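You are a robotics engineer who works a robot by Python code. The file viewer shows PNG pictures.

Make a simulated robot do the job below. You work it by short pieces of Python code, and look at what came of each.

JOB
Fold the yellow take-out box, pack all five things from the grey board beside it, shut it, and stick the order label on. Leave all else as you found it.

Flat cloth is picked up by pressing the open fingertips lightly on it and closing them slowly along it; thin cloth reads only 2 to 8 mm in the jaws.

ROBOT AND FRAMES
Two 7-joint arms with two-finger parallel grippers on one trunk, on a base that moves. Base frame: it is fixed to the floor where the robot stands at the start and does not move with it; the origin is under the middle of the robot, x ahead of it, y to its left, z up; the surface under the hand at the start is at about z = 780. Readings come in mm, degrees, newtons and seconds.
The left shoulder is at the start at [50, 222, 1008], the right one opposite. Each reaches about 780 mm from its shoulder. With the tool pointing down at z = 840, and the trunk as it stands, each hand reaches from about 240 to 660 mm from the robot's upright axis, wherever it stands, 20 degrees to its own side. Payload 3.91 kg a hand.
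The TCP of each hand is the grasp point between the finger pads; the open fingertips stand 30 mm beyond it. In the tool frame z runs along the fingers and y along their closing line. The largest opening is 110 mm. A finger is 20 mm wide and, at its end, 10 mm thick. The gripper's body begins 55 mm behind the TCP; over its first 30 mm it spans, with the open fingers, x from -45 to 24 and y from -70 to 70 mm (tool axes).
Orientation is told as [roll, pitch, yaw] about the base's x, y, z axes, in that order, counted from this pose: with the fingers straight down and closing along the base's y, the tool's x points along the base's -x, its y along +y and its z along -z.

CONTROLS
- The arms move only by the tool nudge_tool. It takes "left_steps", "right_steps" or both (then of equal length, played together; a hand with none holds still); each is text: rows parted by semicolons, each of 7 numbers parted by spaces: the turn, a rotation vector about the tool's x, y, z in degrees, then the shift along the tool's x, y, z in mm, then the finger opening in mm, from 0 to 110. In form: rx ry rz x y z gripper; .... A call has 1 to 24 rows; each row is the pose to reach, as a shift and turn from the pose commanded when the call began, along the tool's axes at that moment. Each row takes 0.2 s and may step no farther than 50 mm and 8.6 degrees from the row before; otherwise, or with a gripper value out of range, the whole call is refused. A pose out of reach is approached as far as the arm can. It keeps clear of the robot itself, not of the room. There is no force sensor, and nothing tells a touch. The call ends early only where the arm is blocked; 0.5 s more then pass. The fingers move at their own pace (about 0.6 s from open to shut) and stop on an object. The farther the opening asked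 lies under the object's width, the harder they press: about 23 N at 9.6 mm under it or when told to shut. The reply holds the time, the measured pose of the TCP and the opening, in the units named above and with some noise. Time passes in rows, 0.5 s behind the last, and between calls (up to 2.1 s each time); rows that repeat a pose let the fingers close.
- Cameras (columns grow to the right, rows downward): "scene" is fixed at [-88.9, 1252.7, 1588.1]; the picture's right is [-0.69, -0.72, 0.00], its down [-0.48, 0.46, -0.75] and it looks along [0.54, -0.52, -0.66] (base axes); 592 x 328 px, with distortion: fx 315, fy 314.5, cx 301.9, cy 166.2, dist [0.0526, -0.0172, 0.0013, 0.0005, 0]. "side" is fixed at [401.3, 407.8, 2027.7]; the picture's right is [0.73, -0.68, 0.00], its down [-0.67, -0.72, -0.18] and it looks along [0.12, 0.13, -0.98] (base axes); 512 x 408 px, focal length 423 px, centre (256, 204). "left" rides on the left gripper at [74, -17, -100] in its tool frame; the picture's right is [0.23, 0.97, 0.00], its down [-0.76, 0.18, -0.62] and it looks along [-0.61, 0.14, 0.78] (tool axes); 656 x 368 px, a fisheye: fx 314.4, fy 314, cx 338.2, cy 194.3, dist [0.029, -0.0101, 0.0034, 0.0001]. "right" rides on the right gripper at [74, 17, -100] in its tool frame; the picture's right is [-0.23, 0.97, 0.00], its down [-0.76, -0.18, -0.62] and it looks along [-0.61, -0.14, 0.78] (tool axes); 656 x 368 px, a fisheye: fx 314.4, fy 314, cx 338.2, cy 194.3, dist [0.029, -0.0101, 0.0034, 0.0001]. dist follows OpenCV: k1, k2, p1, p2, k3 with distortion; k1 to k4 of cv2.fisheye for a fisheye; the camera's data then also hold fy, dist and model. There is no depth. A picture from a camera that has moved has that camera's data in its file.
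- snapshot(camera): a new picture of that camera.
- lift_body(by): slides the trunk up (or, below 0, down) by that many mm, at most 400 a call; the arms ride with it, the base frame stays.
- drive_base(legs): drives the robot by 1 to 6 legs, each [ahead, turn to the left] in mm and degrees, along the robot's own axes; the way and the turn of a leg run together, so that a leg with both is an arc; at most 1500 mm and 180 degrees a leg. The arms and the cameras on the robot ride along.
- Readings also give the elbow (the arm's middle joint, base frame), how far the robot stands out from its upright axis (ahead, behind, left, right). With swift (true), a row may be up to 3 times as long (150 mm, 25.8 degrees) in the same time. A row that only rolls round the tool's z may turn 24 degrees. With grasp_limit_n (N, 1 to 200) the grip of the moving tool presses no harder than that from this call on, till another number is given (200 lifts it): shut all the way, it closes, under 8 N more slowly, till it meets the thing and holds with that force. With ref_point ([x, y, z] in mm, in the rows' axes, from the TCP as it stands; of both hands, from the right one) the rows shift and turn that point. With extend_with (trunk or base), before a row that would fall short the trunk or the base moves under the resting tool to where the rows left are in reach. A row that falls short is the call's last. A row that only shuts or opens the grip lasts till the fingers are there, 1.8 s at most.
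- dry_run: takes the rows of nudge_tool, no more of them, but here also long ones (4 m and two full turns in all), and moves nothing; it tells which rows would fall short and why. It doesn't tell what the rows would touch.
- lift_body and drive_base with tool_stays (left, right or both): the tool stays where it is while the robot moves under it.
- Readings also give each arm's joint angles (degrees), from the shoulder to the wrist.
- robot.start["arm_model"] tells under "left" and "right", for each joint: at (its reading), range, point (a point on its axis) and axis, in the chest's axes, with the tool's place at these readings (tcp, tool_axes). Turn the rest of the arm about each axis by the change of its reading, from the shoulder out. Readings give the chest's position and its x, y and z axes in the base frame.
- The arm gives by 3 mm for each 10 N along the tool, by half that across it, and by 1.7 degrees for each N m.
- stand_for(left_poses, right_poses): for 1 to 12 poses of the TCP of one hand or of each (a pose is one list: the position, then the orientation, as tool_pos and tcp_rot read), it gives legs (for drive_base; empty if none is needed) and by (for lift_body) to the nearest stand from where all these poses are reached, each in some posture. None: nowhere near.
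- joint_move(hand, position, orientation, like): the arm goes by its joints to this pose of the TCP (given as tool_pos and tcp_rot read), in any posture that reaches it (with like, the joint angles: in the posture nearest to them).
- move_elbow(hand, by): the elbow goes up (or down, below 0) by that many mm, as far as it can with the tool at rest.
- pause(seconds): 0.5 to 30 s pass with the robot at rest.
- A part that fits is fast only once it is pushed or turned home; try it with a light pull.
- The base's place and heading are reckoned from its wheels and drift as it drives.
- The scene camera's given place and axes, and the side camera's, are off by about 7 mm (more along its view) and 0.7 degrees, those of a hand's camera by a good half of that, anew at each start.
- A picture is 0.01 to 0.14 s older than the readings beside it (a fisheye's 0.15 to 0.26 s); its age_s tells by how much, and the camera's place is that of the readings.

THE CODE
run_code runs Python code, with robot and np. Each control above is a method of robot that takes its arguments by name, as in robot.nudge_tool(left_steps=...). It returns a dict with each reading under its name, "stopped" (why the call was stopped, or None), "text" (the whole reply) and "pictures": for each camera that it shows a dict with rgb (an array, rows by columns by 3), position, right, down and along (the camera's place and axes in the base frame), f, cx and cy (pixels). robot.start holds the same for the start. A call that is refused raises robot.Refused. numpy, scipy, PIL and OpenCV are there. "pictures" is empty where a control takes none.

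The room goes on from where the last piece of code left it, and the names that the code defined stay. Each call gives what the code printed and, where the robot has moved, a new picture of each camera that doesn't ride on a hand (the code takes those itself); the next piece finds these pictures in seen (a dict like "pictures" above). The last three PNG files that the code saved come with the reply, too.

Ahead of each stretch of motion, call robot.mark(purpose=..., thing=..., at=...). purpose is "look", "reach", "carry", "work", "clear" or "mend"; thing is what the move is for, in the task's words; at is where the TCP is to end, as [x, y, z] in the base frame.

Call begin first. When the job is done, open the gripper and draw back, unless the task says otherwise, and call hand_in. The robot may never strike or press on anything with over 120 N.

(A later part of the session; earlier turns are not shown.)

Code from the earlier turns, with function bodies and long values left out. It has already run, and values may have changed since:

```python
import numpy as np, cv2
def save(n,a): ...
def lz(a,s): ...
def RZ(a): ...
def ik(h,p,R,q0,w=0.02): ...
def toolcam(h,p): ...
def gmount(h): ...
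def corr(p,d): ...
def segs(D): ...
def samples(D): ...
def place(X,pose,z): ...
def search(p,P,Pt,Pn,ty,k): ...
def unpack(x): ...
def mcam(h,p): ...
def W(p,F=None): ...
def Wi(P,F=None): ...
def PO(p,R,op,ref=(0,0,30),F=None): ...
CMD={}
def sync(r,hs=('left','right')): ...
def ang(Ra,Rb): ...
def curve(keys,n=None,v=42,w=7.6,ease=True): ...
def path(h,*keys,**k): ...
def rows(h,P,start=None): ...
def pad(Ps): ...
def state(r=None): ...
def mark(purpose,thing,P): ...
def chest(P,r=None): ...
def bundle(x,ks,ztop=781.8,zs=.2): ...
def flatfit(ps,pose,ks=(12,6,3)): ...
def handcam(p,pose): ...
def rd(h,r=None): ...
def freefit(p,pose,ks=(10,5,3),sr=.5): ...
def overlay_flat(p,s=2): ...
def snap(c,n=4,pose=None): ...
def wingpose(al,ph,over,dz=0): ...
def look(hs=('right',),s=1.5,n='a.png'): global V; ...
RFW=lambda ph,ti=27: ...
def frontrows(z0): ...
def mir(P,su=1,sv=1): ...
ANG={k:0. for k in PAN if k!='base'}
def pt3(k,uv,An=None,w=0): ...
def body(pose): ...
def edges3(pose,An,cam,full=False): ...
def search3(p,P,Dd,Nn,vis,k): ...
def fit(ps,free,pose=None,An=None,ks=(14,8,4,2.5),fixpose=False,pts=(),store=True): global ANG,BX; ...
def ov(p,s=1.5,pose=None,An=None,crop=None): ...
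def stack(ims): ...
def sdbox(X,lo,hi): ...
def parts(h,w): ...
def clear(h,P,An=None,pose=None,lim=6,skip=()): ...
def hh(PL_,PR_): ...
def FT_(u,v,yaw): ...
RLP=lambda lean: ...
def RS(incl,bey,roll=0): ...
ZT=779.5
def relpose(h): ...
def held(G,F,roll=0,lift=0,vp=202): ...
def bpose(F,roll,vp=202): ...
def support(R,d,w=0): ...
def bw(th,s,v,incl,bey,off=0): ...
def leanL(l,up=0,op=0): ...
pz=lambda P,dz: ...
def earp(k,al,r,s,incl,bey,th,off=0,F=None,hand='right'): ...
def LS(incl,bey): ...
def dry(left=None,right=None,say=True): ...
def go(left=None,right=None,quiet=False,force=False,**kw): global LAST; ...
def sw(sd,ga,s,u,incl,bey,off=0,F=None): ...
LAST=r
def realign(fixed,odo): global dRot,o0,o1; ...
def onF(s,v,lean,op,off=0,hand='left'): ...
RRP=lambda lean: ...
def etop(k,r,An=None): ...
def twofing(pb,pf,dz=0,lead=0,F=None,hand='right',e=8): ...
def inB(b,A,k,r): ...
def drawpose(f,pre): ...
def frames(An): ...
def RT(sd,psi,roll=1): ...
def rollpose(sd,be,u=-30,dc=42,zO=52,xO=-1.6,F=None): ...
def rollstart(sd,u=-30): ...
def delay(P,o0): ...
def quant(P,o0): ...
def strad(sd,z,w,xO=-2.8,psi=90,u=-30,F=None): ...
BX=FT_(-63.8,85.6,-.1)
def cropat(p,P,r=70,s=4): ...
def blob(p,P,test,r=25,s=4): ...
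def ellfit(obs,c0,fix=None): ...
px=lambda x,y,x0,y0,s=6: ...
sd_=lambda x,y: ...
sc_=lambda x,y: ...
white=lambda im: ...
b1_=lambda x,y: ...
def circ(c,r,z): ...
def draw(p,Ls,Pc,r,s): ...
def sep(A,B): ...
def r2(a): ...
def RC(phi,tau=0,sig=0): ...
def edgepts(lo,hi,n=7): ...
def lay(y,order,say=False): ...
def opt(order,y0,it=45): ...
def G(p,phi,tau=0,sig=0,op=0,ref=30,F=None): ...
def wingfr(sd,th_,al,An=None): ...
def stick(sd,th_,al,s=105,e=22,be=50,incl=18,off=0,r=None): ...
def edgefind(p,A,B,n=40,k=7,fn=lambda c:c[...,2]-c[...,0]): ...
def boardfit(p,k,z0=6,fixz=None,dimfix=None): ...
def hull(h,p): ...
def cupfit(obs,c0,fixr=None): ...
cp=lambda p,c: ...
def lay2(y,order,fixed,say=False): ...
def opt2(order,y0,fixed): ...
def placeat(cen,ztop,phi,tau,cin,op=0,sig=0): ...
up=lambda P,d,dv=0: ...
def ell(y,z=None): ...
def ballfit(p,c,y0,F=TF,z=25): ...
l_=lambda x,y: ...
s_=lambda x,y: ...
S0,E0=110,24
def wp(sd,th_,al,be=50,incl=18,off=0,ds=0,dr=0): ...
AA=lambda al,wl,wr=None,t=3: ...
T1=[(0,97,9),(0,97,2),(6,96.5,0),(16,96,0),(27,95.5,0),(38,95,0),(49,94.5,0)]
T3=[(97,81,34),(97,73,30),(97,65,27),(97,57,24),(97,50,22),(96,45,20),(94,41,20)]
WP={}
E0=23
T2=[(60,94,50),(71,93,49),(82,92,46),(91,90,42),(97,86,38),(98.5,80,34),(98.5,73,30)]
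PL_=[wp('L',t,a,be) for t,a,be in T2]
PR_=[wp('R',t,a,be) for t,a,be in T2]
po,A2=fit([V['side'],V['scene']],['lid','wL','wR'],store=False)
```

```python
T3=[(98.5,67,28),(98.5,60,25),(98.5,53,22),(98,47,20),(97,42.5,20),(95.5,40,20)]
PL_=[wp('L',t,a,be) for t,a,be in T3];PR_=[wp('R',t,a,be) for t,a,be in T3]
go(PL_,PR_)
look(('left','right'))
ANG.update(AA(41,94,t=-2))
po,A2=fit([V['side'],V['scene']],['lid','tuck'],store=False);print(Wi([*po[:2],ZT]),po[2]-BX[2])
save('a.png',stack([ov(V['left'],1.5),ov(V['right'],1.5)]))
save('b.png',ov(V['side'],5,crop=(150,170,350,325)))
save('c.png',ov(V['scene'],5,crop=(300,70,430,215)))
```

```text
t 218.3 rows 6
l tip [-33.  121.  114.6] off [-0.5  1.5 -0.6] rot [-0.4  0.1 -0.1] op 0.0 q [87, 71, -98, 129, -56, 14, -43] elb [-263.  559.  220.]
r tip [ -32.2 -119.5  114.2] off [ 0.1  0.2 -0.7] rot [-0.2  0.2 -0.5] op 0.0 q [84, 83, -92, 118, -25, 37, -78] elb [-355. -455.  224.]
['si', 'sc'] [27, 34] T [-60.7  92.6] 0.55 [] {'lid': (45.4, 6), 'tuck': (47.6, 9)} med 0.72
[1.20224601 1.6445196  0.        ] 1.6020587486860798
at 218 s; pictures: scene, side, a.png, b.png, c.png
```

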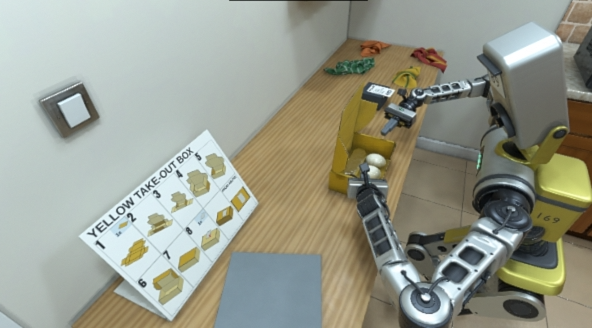

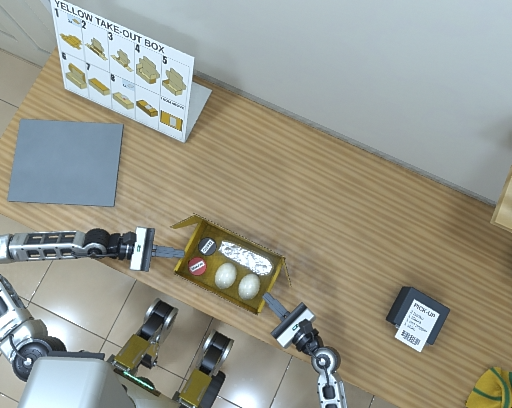

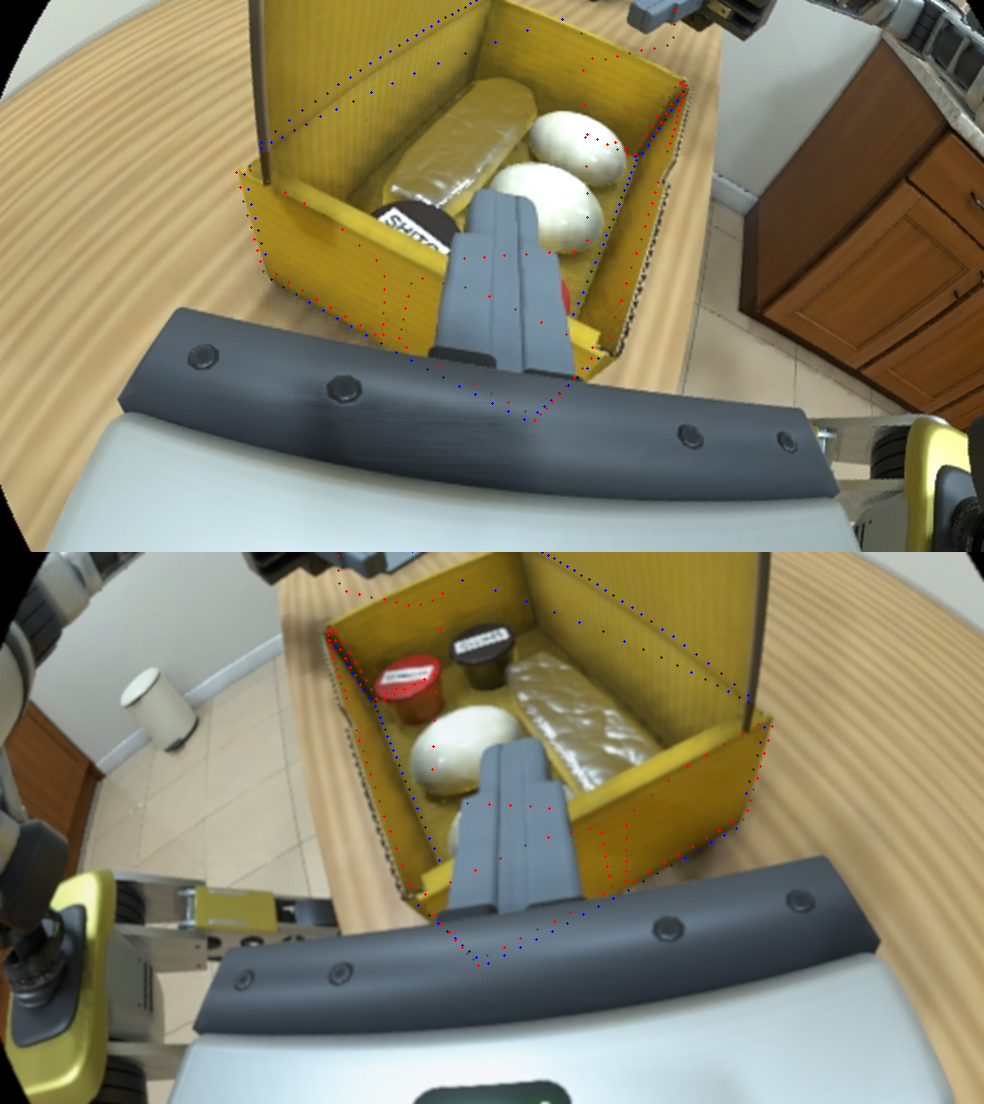

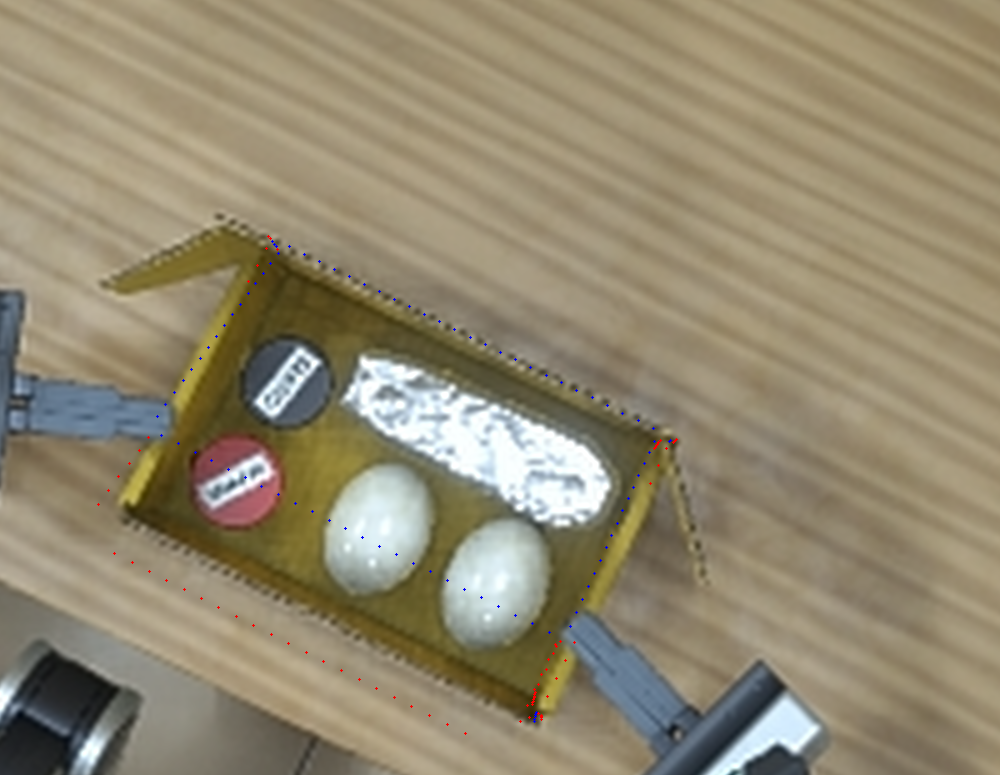

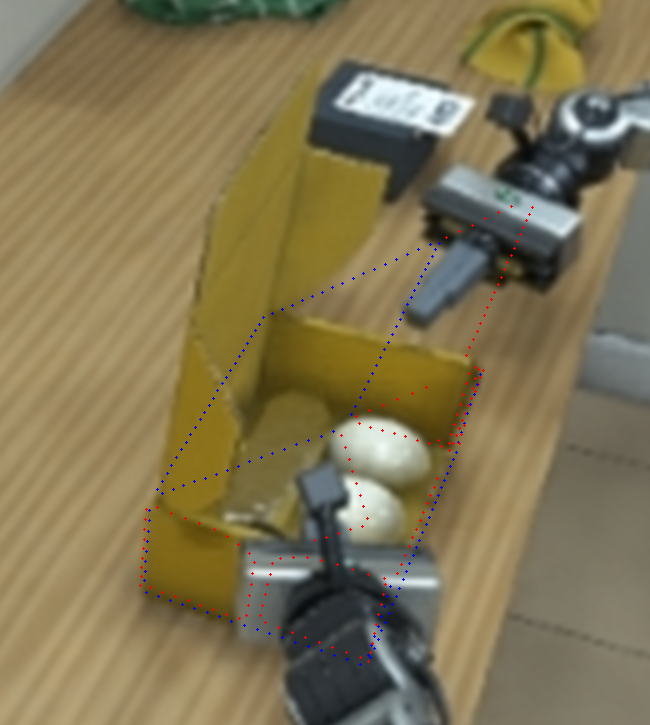

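```python
VV={c:snap(c,8) for c in ('left','right','side','scene')}
save('a.png',np.hstack([lz(VV['left']['rgb'][60:170,150:250],6),lz(VV['right']['rgb'][60:170,440:540],6)]))
ANG.update(AA(85,48,t=0))
po,A2=fit([VV['side'],VV['scene']],['lid','wL','wR','tuck'],store=False);print(Wi([*po[:2],ZT]),po[2]-BX[2])
po2,A3=fit([VV['left'],VV['right']],['lid','wL','wR','F','B','SL','SR'],An=A2,store=False);print(Wi([*po2[:2],ZT]),po2[2]-BX[2])
save('b.png',ov(VV['side'],5,po,A2,crop=(150,170,350,325)))
save('c.png',stack([ov(VV['left'],1.5,po2,A3),ov(VV['right'],1.5,po2,A3)]))
```

```text
['si', 'sc'] [52, 142] T [-63.5  92.6] -0.8 [] {'lid': (4.7, 1), 'wL': (47.7, 41), 'wR': (45.6, 35), 'tuck': (-0.6, 41)} med 0.64
[-1.60637212  1.51247035  0.        ] 0.24833653199358707
['le', 'ri'] [113, 98] T [-65.2  91.2] -0.58 [] {'lid': (-57.6, 39), 'wL': (47.7, 0), 'wR': (82.2, 1), 'F': (86.4, 81), 'B': (90.6, 31), 'SL': (89.0, 11), 'SR': (89.1, 11)} med 0.57
[-3.23206889  0.11135472  0.        ] 0.4690312616153882
at 218 s; pictures: a.png, b.png, c.png
```

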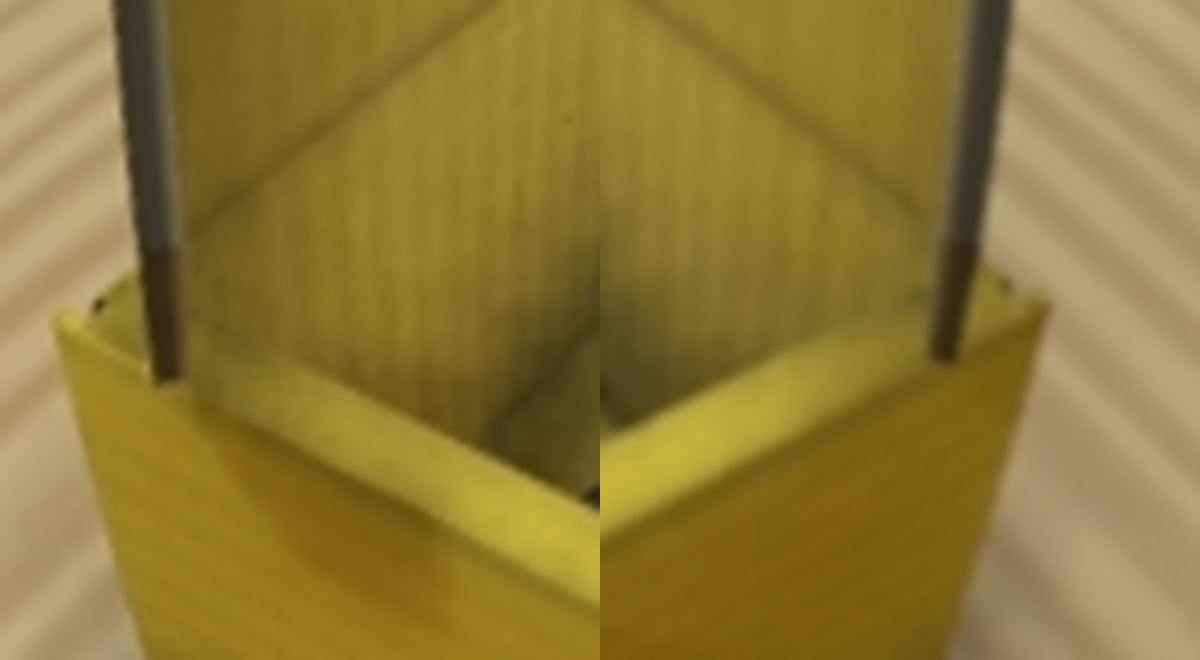

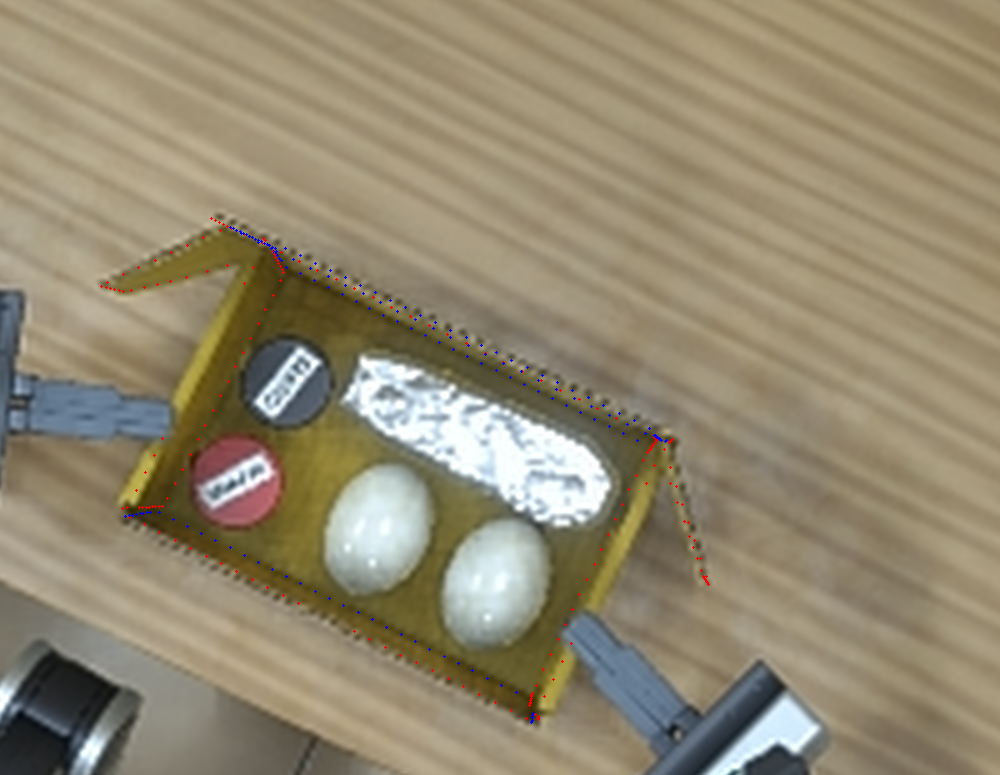

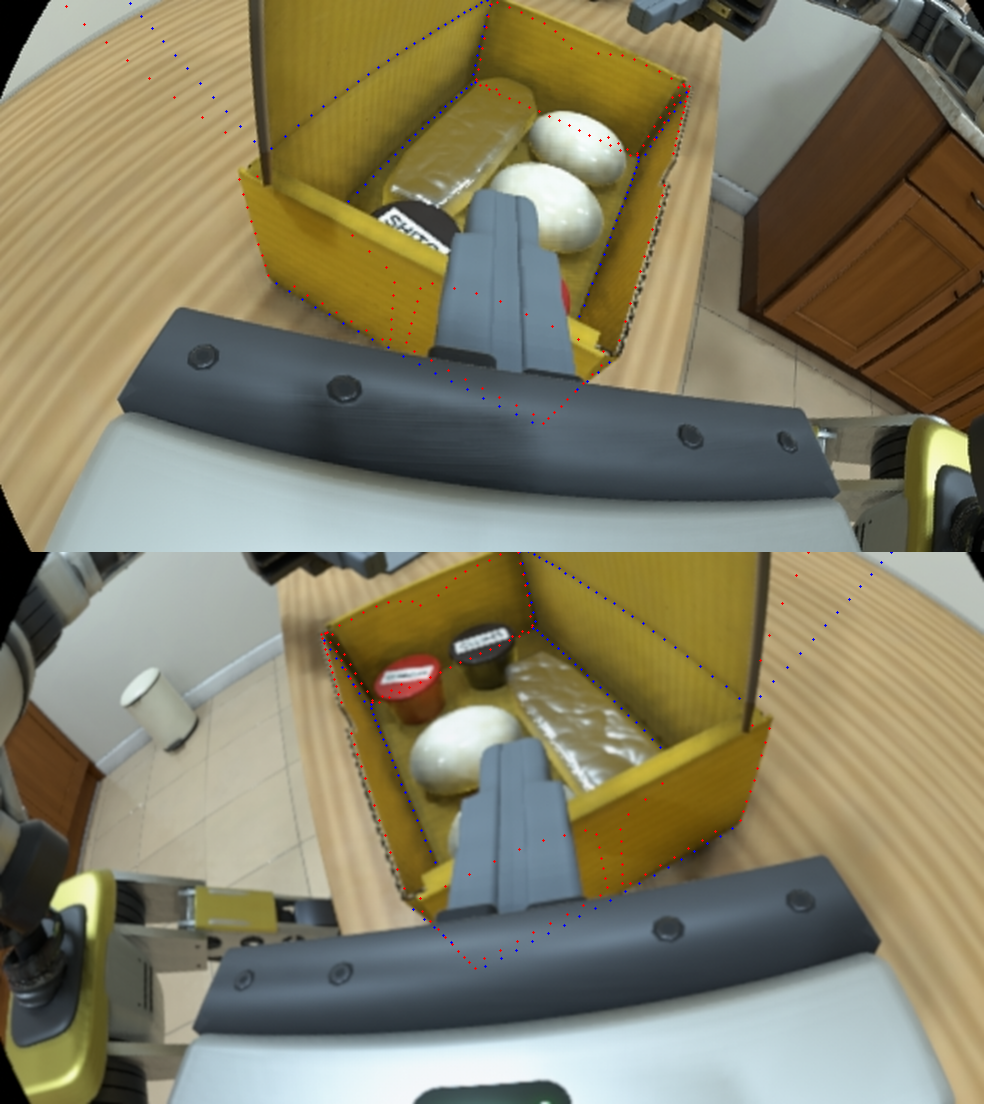

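```python
BX[:2]=W((-2.2,0.8,0))[:2];BX[2]+=0.35;ANG.update(B=90,F=86.4,SL=89,SR=89);ANG.update(AA(85.3,47.7,45.6,t=-.5))
def corner(sd,th_,al,r=41,op=53,ga=11,io=32,s=122,off=0,dd=0):
    sg=1 if sd=='L' else -1;o,es,er,n=wingfr(sd,th_,al);ew=np.array([0,sg,0.]);ed=np.array([-es[2],0,es[0]]);g,i=np.radians([ga,io])
    c=np.sin(g)*ew+np.cos(g)*ed;a0=-np.cos(g)*ew+np.sin(g)*ed;a=np.cos(i)*a0-np.sin(i)*es;x=np.cos(i)*es+np.sin(i)*a0;R=np.c_[x,np.cross(a,x),a]
    Pf=o+s*es+r*er+1.4*n;m=min(0,min((-19*k*x+9.5*j*c)@n for k in(0,1) for j in(0,1)))
    return PO(Pf-m*n+off*n-9.5*x-op/2*c+dd*ed,R,op)
U1=[(47,85.3,8),(47,85.3,2),(56,85.5,0),(66,85.5,0),(76,85.5,0),(86,85,0),(95,84,0),(101,82,0)]
U2=[(101,77),(101,72),(101,67),(101,62)]
U3=[(101,56),(100,50),(98,45),(96,41.5)]
CP={}
for sd,h,sg in (('L','left',1),('R','right',-1)):
    A=[corner(sd,t,a,off=o) for t,a,o in U1];B_=[corner(sd,t,a) for t,a in U2];C_=[corner(sd,t,a) for t,a in U3]
    k1=PO((-18,sg*170,140),(LS if sd=='L' else RS)(21,-14),20);k2=(A[0][0]+RZ(BX[2])@[-22,sg*36,-8],(LS if sd=='L' else RS)(29,4),50)
    ap=path(h,k1,k2,A[0],n=7);CP[h]=[ap,A[1:],B_,C_]
    if sd=='R':
        for p in ap: print('ap',Wi(p[0]+p[1]@[0,0,30]).round(),round(p[2]),clear(h,p,lim=15))
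        for p,q in zip(A+B_+C_,U1+U2+U3): print(q[:2],Wi(p[0]+p[1]@[0,0,30]).round(),clear(h,p,AA(q[1],q[0]),lim=14))
dry(sum(CP['left'],[]),sum(CP['right'],[]))
for h in CP:
    q=np.array(LAST[h+'_joint angles'])
    for p in sum(CP[h],[])[::3]:
        q,e=ik(h,*chest(p),q);print(h,q.round(),round(e,1))
```

```text
Traceback (most recent call last):
  File "code120", line 15, in <module>
    ap=path(h,k1,k2,A[0],n=7);CP[h]=[ap,A[1:],B_,C_]
  File "code13", line 30, in path
    def path(h,*keys,**k): return curve([CMD[h]]+list(keys),**k)
                                  ~~~~~^^^^^^^^^^^^^^^^^^^^^^^^^
  File "code13", line 28, in curve
    if n: raise ValueError('too few rows')
          ^^^^^^^^^^^^^^^^^^^^^^^^^^^^^^^^
ValueError: too few rows
at 218 s; pictures: none, as the robot has not moved
```

```python
def mkCP(**kw):
  for sd,h,sg in (('L','left',1),('R','right',-1)):
    A=[corner(sd,t,a,off=o,**kw) for t,a,o in U1];B_=[corner(sd,t,a,**kw) for t,a in U2];C_=[corner(sd,t,a,**kw) for t,a in U3]
    k1=PO((-18,sg*170,140),(LS if sd=='L' else RS)(23,-12),20);k2=(A[0][0]+RZ(BX[2])@[-18,sg*30,-6],(LS if sd=='L' else RS)(30,6),53)
    ap=path(h,k1,k2,A[0],n=8);CP[h]=[ap,A[1:],B_,C_]
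    if sd=='R':
        for p in ap: print('ap',Wi(p[0]+p[1]@[0,0,30]).round(),round(p[2]),clear(h,p,lim=15))
        for p,q in zip(A+B_+C_,U1+U2+U3): print(q[:2],Wi(p[0]+p[1]@[0,0,30]).round(),clear(h,p,AA(q[1],q[0]),lim=14))
mkCP()
dry(sum(CP['left'],[]),sum(CP['right'],[]))
for h in CP:
    q=np.array(LAST[h+'_joint angles'])
    for p in sum(CP[h],[])[::3]:
        q,e=ik(h,*chest(p),q);print(h,q.round(),round(e,1))
```

```text
Traceback (most recent call last):
  File "code121", line 10, in <module>
    mkCP()
    ~~~~^^
  File "code121", line 6, in mkCP
    ap=path(h,k1,k2,A[0],n=8);CP[h]=[ap,A[1:],B_,C_]
  File "code13", line 30, in path
    def path(h,*keys,**k): return curve([CMD[h]]+list(keys),**k)
                                  ~~~~~^^^^^^^^^^^^^^^^^^^^^^^^^
  File "code13", line 28, in curve
    if n: raise ValueError('too few rows')
          ^^^^^^^^^^^^^^^^^^^^^^^^^^^^^^^^
ValueError: too few rows
at 218 s; pictures: none, as the robot has not moved
```

```python
for sd,h in (('L','left'),('R','right')):
    A=corner(sd,47,85.3,off=8);print(Wi(A[0]+A[1]@[0,0,30]).round(),(RZ(-BX[2])@A[1]).round(2),ang(A[1],CMD[h][1]),(RZ(-BX[2])@CMD[h][1]).round(2))
```

```text
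[ 79. 155. 198.] [[-0.17 -0.98 -0.12]
 [-0.52  0.19 -0.83]
 [ 0.84 -0.08 -0.54]] 33.795429478595885 [[ 0.1  -0.94  0.32]
 [-0.29 -0.34 -0.9 ]
 [ 0.95 -0.   -0.31]]
[  79. -155.  198.] [[-0.17  0.98 -0.12]
 [ 0.52  0.19  0.83]
 [ 0.84  0.08 -0.54]] 34.416150181732014 [[ 0.11  0.94  0.33]
 [ 0.29 -0.35  0.89]
 [ 0.95  0.   -0.31]]
at 218 s; pictures: none, as the robot has not moved
```

```python
def mkCP(**kw):
  for sd,h,sg in (('L','left',1),('R','right',-1)):
    A=[corner(sd,t,a,off=o,**kw) for t,a,o in U1];B_=[corner(sd,t,a,**kw) for t,a in U2];C_=[corner(sd,t,a,**kw) for t,a in U3]
    k1=PO((-12,sg*168,140),(LS if sd=='L' else RS)(22,-12),20);k2=(A[0][0]+RZ(BX[2])@[-22,sg*32,-6],(LS if sd=='L' else RS)(29,3),53)
    ap=path(h,k1,k2,A[0],v=34,w=6);CP[h]=[ap,A[1:],B_,C_]
    if sd=='R':
        for p in ap: print('ap',Wi(p[0]+p[1]@[0,0,30]).round(),round(p[2]),clear(h,p,lim=15))
        for p,q in zip(A+B_+C_,U1+U2+U3): print(q[:2],Wi(p[0]+p[1]@[0,0,30]).round(),clear(h,p,AA(q[1],q[0]),lim=14))
mkCP()
print([len(x) for x in CP['left']],[len(x) for x in CP['right']])
dry(sum(CP['left'],[]),sum(CP['right'],[]))
for h in CP:
    q=np.array(LAST[h+'_joint angles'])
    for p in sum(CP[h],[])[::3]:
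        q,e=ik(h,*chest(p),q);print(h,q.round(),round(e,1))
```

```text
ap [ -28. -138.  122.] 6 []
ap [ -19. -162.  134.] 16 []
ap [   1. -172.  149.] 26 ['f+tip/wR 4']
ap [  30. -181.  169.] 39 ['f-tip/wR 8']
ap [  57. -187.  187.] 50 ['f-tip/wR 6']
ap [  69. -187.  194.] 53 ['f-tip/wR 13']
ap [  73. -183.  196.] 53 ['f-tip/wR 14']
ap [  76. -178.  197.] 53 ['f-tip/wR 13']
ap [  78. -172.  198.] 53 ['f-tip/wR 12']
ap [  79. -166.  198.] 53 ['f-tip/wR 10']
ap [  79. -159.  198.] 53 ['f-tip/wR 8']
ap [  79. -155.  198.] 53 ['f-tip/wR 7']
(47, 85.3) [  79. -155.  198.] ['f-tip/wR 8']
(47, 85.3) [  75. -151.  198.] ['f-tip/wR 2']
(56, 85.5) [  68. -144.  197.] ['f-tip/wR 0']
(66, 85.5) [  63. -137.  197.] ['f-tip/wR 0']
(76, 85.5) [  60. -128.  197.] ['f+tip/wR 12', 'f-tip/wR 0']
(86, 85) [  58. -121.  196.] ['f+tip/lid 11', 'f-tip/wR 1']
(95, 84) [  56. -115.  196.] ['f+tip/lid 10', 'f-tip/wR 1']
(101, 82) [  52. -110.  195.] ['f+tip/lid 11', 'f-tip/wR 1']
(101, 77) [  43. -110.  192.] ['f+tip/lid 11', 'f-tip/wR 1']
(101, 72) [  33. -110.  188.] ['f+tip/lid 11', 'f-tip/wR 1']
(101, 67) [  24. -110.  184.] ['f+tip/lid 11', 'f-tip/wR 1']
(101, 62) [  16. -110.  178.] ['f+tip/lid 11', 'f-tip/wR 1']
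(101, 56) [   6. -110.  171.] ['f+tip/lid 11', 'f-tip/wR 1']
(100, 50) [  -2. -111.  163.] ['f+tip/lid 11', 'f-tip/wR 1']
(98, 45) [  -9. -112.  155.] ['f+tip/lid 11', 'f-tip/wR 1']
(96, 41.5) [ -13. -114.  149.] ['f+tip/lid 10', 'f-tip/wR 1']
[12, 7, 4, 4] [12, 7, 4, 4]
dry 27 every row is in reach
left [ 86.  73. -93. 126. -48.  22. -50.] 0.0
left [ 88.  68. -85. 106. -33.  54. -66.] 0.0
left [ 92.  51. -83.  78. -29.  84. -77.] 0.0
left [ 96.  41. -84.  64. -31.  91. -79.] 0.0
left [ 97.  44. -85.  74. -36.  76. -72.] 0.0
left [ 97.  44. -85.  79. -37.  72. -69.] 0.0
left [ 98.  44. -85.  85. -39.  67. -68.] 0.0
left [ 97.  53. -85. 102. -48.  54. -71.] 0.0
left [ 95.  61. -87. 118. -62.  39. -72.] 0.0
right [ 85.  82. -91. 112. -24.  46. -80.] 0.0
right [ 95.  72. -90.  91. -30.  64. -70.] 0.0
right [100.  63. -90.  80. -34.  69. -65.] 0.0
right [100.  52. -89.  65. -32.  84. -77.] 0.0
right [ 99.  44. -88.  55. -32.  95. -86.] 0.0
right [ 99.  47. -88.  65. -31.  89. -83.] 0.0
right [ 99.  49. -88.  72. -33.  83. -82.] 0.0
right [ 97.  60. -86.  91. -38.  70. -89.] 0.0
right [  93.   72.  -85.  108.  -43.   55. -101.] 0.0
at 218 s; pictures: scene, side
```

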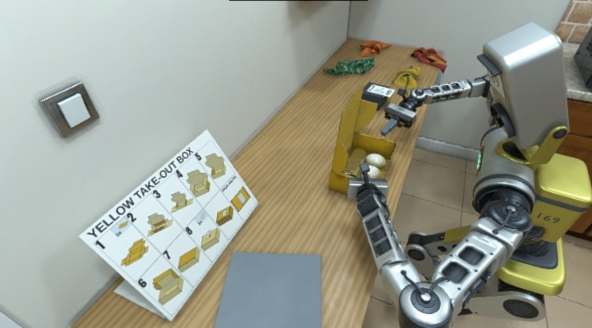

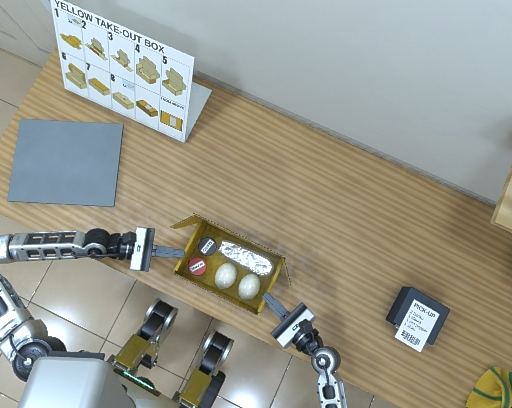

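```python
KW=dict(r=42,op=51,ga=12)
for sd,h,sg in (('L','left',1),('R','right',-1)):
    A=[corner(sd,t,a,off=o,**KW) for t,a,o in U1]
    k1=PO((-14,sg*176,138),(LS if sd=='L' else RS)(22,-12),15);k2=(A[0][0]+RZ(BX[2])@[-24,sg*38,-6],(LS if sd=='L' else RS)(29,3),51)
    ap=path(h,k1,k2,A[0],v=44,w=7.6);ap=quant(ap,0);ap=[(p[0],p[1],51 if p[2]>46 else p[2]) for p in ap];CP[h]=[ap,A[1:]]
    print([(round(p[2]),clear(h,p,lim=12)) for p in ap])
mark('mend','both wings of the lid',CP['right'][1][-1])
go(sum(CP['left'],[]),sum(CP['right'],[]))
look(('left','right'))
ANG.update(AA(82,100,t=-.5))
po,A2=fit([V['side'],V['scene']],['lid','wL','wR'],store=False);print(Wi([*po[:2],ZT]),po[2]-BX[2])
save('a.png',stack([ov(V['left'],1.5),ov(V['right'],1.5)]))
save('b.png',ov(V['side'],5,crop=(150,170,350,325)))
save('c.png',ov(V['scene'],5,crop=(300,70,430,215)))
```

```text
[(5, []), (13, []), (20, []), (28, []), (36, []), (43, []), (51, []), (51, []), (51, []), (51, []), (51, ['f+tip/wL 9'])]
[(4, []), (11, []), (20, []), (34, []), (51, ['f-tip/wR 10']), (51, []), (51, []), (51, []), (51, []), (51, ['f-tip/wR 11']), (51, ['f-tip/wR 8']), (51, ['f-tip/wR 7'])]
t 222.5 rows 19
l tip [ 49.7 112.  194.8] off [-0.5  2.4 -0.3] rot [-0.6  0.   0.1] op 51.2 q [96, 45, -83, 84, -39, 68, -68] elb [-147.  472.  255.]
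r tip [  50.6 -110.   195.5] off [ 0.4 -0.1  0.8] rot [-0.4  0.1 -0.1] op 51.1 q [100, 49, -88, 72, -33, 84, -82] elb [-197. -374.  262.]
['si', 'sc'] [75, 112] T [-63.1  83.6] -0.55 [] {'lid': (7.7, 8), 'wL': (90.2, 19), 'wR': (98.7, 40)} med 0.79
[ 1.10674729 -8.30142837  0.        ] 0.14801968774198215
at 222 s; pictures: scene, side, a.png, b.png, c.png
```

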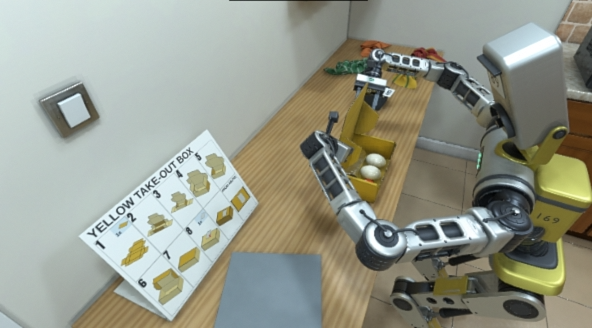

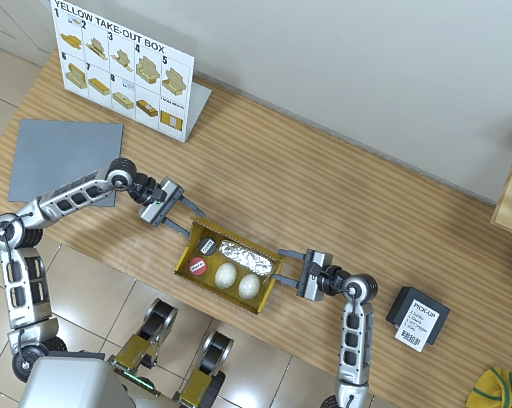

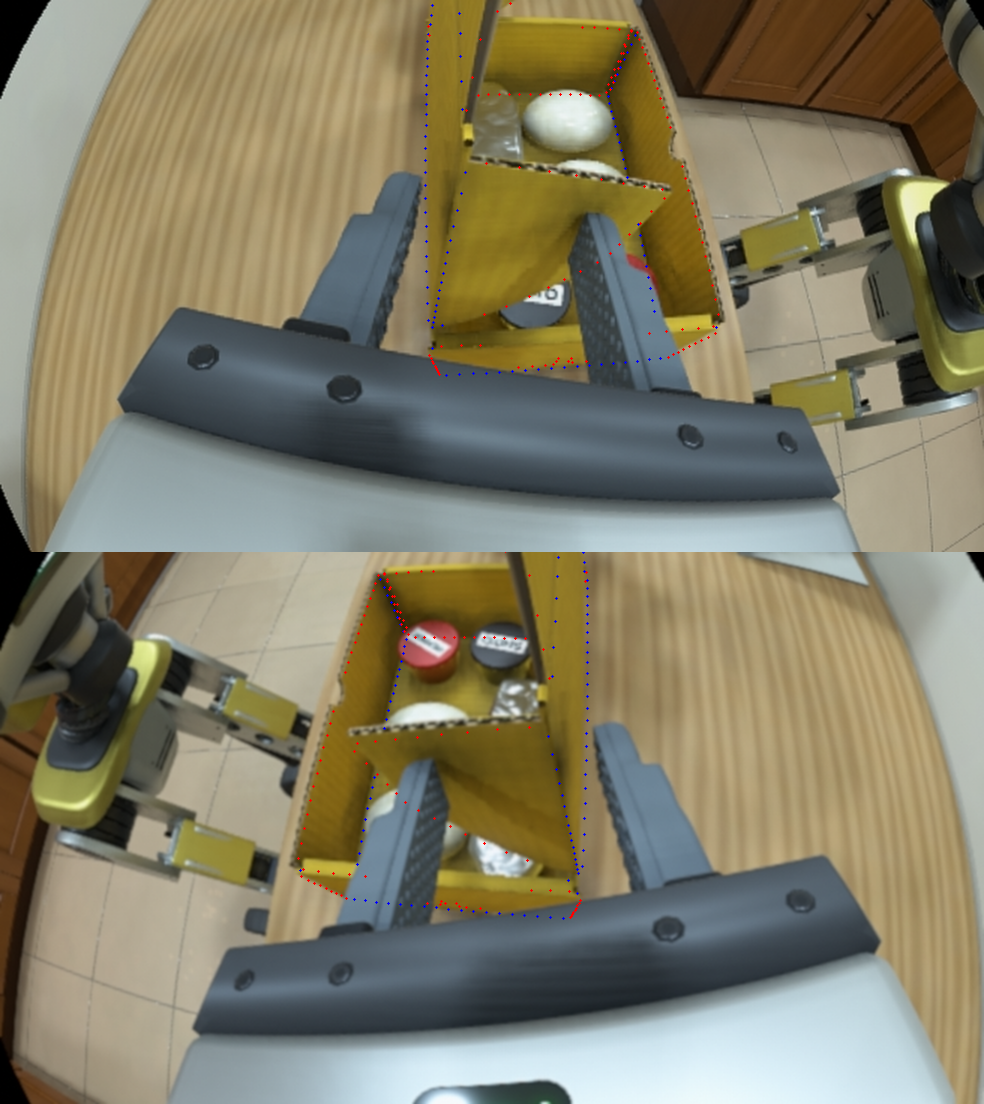

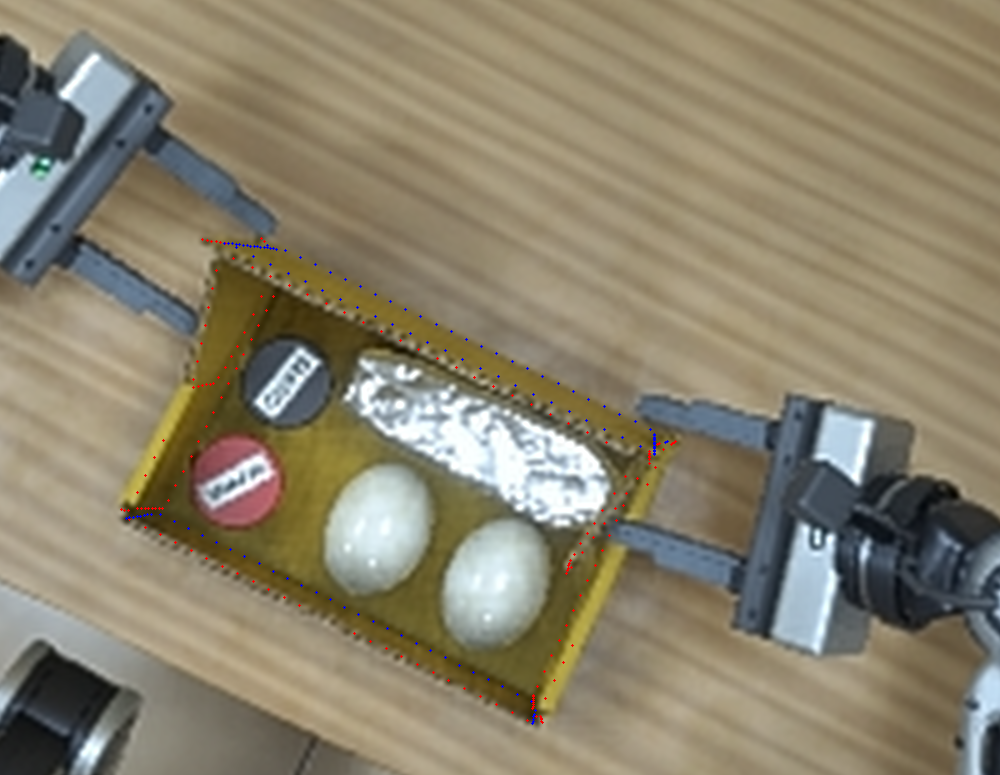

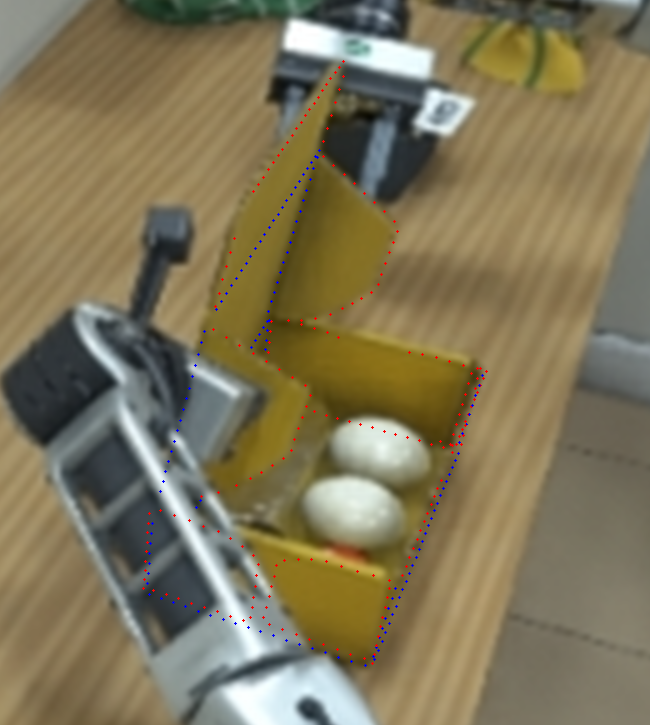

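```python
VV={c:snap(c,8) for c in ('left','right')}
def gain(im,g=1.0): return np.clip(255*(im/255.)**g,0,255).astype(np.uint8)
save('a.png',stack([gain(lz(VV['left']['rgb'][180:260,275:400],8),.7),gain(lz(VV['right']['rgb'][180:260,280:405],8),.7)]))
```

```text
at 222 s; pictures: a.png
```

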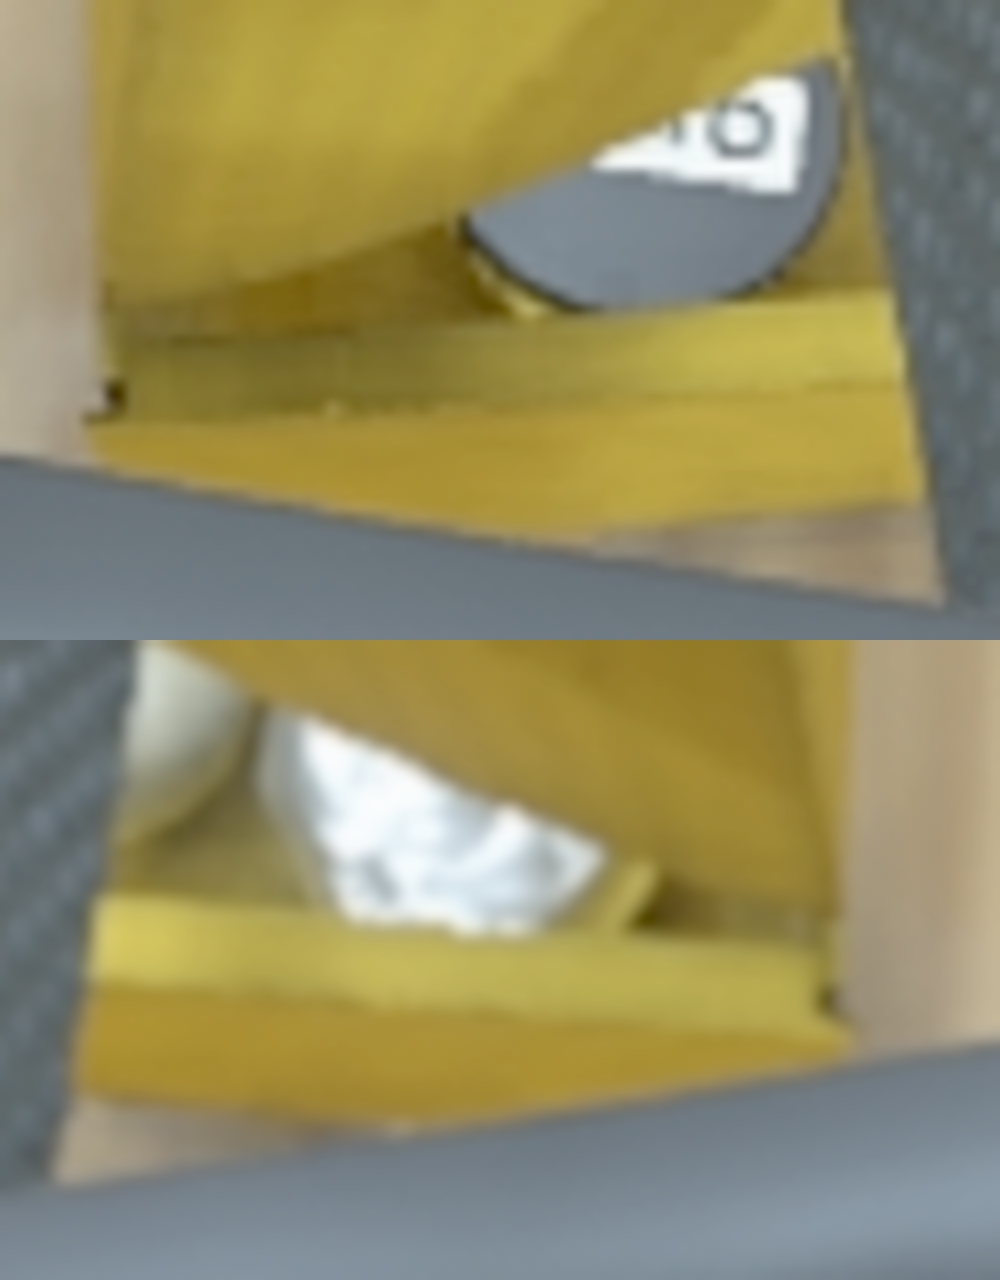

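```python
PL_=[corner('L',t,a,**KW) for t,a in U2];PR_=[corner('R',t,a,**KW) for t,a in U2]
mark('work','lid of the box',PR_[-1])
go(PL_,PR_)
look(('left','right'))
ANG.update(AA(62,100,t=-.5))
save('a.png',stack([ov(V['left'],1.5),ov(V['right'],1.5)]))
save('b.png',ov(V['side'],5,crop=(150,170,350,325)))
save('c.png',ov(V['scene'],5,crop=(300,70,430,215)))
```

```text
t 223.7 rows 4
l tip [ 14.3 112.2 176.5] off [ 0.   2.5 -1.2] rot [-0.5 -0.2  0.1] op 51.2 q [95, 56, -83, 107, -52, 51, -72] elb [-188.  516.  243.]
r tip [  14.  -108.6  177.6] off [-0.4  1.3  0.2] rot [-0.2 -0.2 -0.1] op 51.2 q [99, 63, -88, 97, -39, 66, -92] elb [-260. -422.  248.]
at 224 s; pictures: scene, side, a.png, b.png, c.png
```

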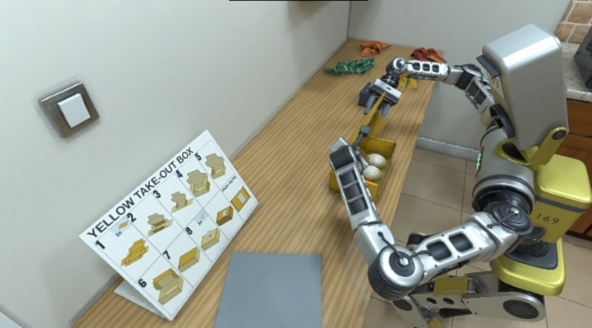

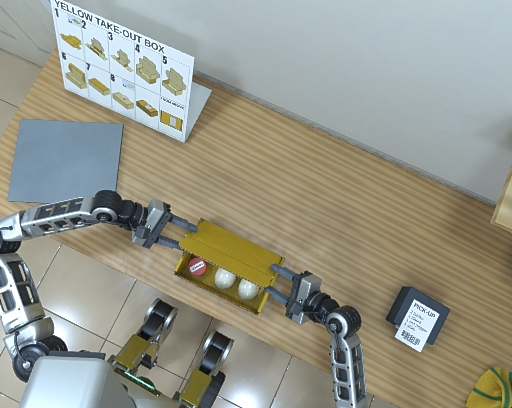

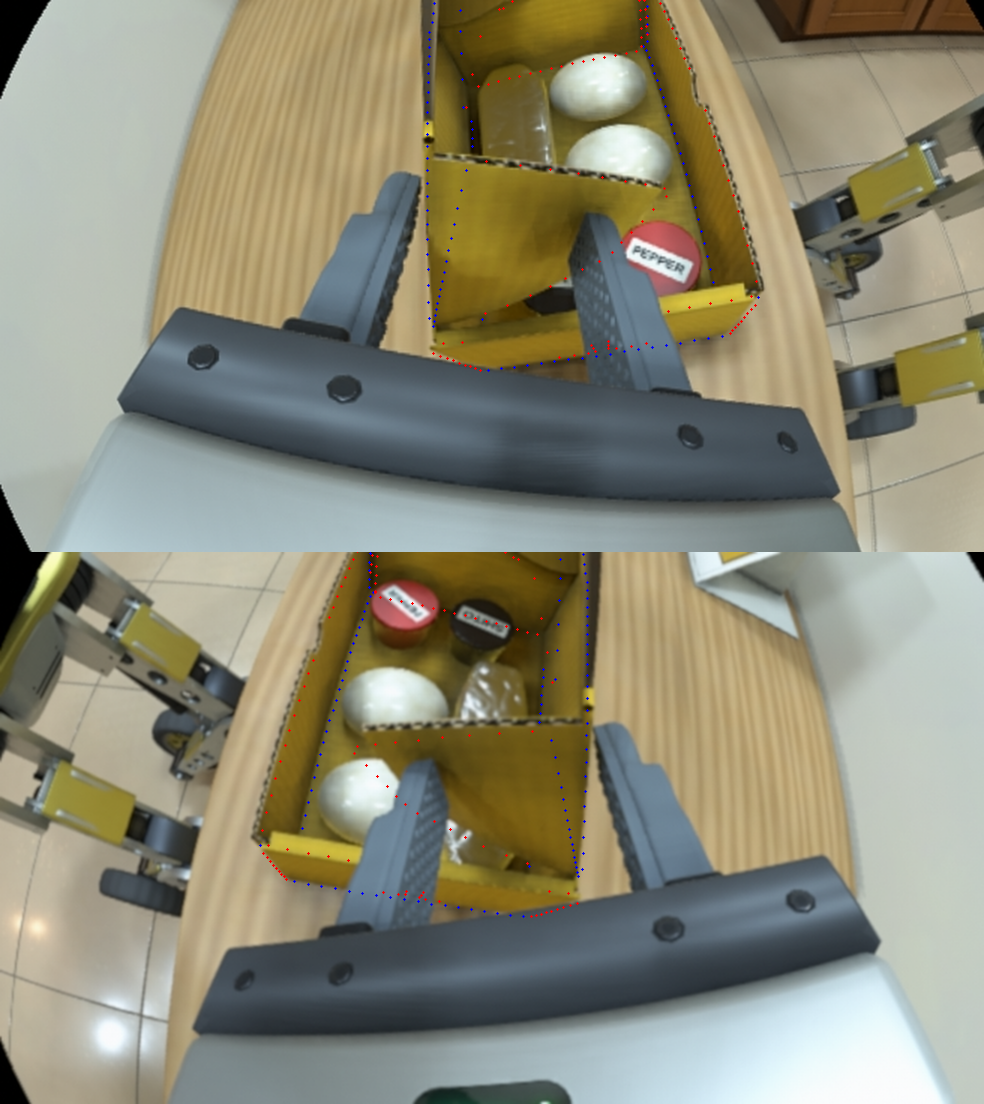

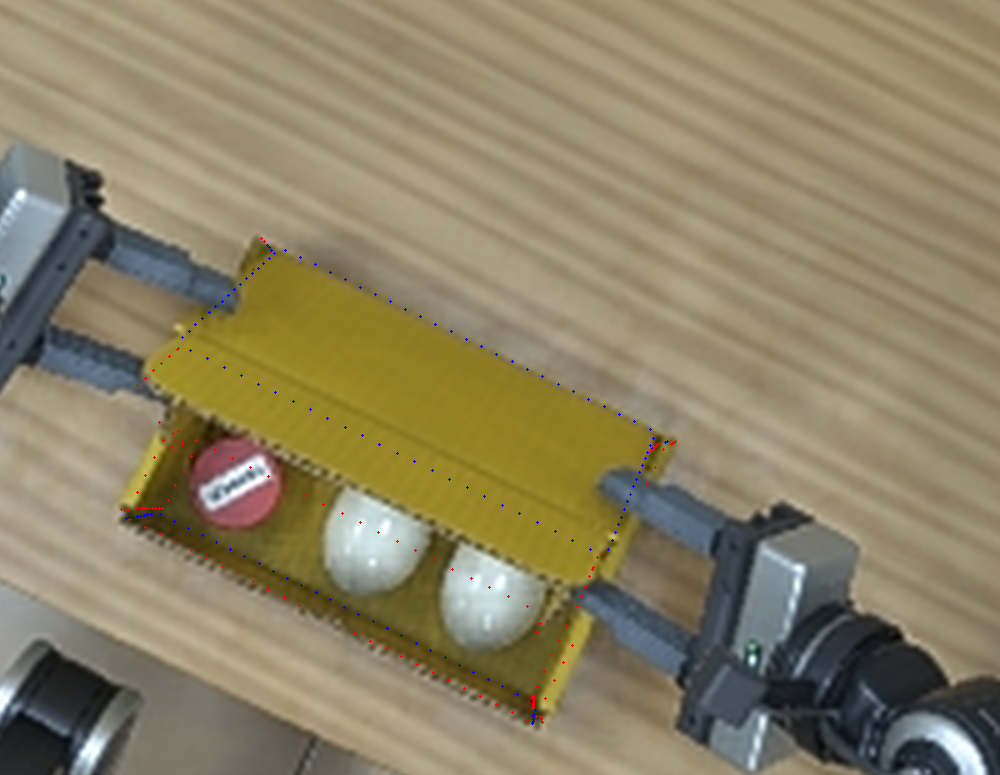

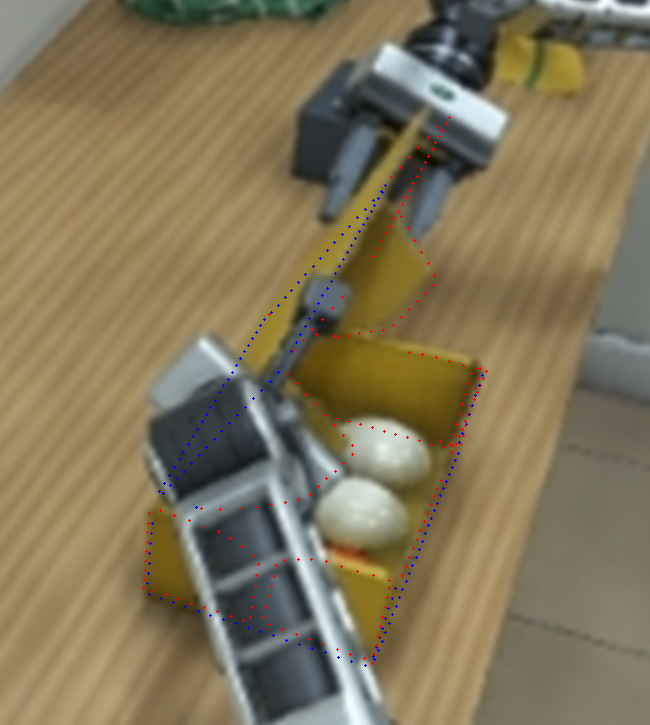

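```python
U3=[(101,57),(101,52),(100.5,48)]
PL_=[corner('L',t,a,**KW) for t,a in U3];PR_=[corner('R',t,a,**KW) for t,a in U3]
go(PL_,PR_)
look(('left','right'))
ANG.update(AA(52,98,t=-.5))
save('a.png',stack([ov(V['left'],1.5),ov(V['right'],1.5)]))
save('b.png',ov(V['side'],5,crop=(150,170,350,325)))
save('c.png',ov(V['scene'],5,crop=(300,70,430,215)))
```

```text
t 224.9 rows 3
l tip [ -8.3 112.9 158.1] off [-2.   2.9 -0.5] rot [-0.6 -0.   0.2] op 51.2 q [96, 63, -88, 120, -63, 38, -74] elb [-217.  534.  242.]
r tip [  -6.6 -108.4  159.3] off [-0.3  1.9  1.1] rot [-0.2  0.1 -0.1] op 51.4 q [95, 72, -87, 110, -43, 54, -101] elb [-300. -440.  232.]
at 225 s; pictures: scene, side, a.png, b.png, c.png
```

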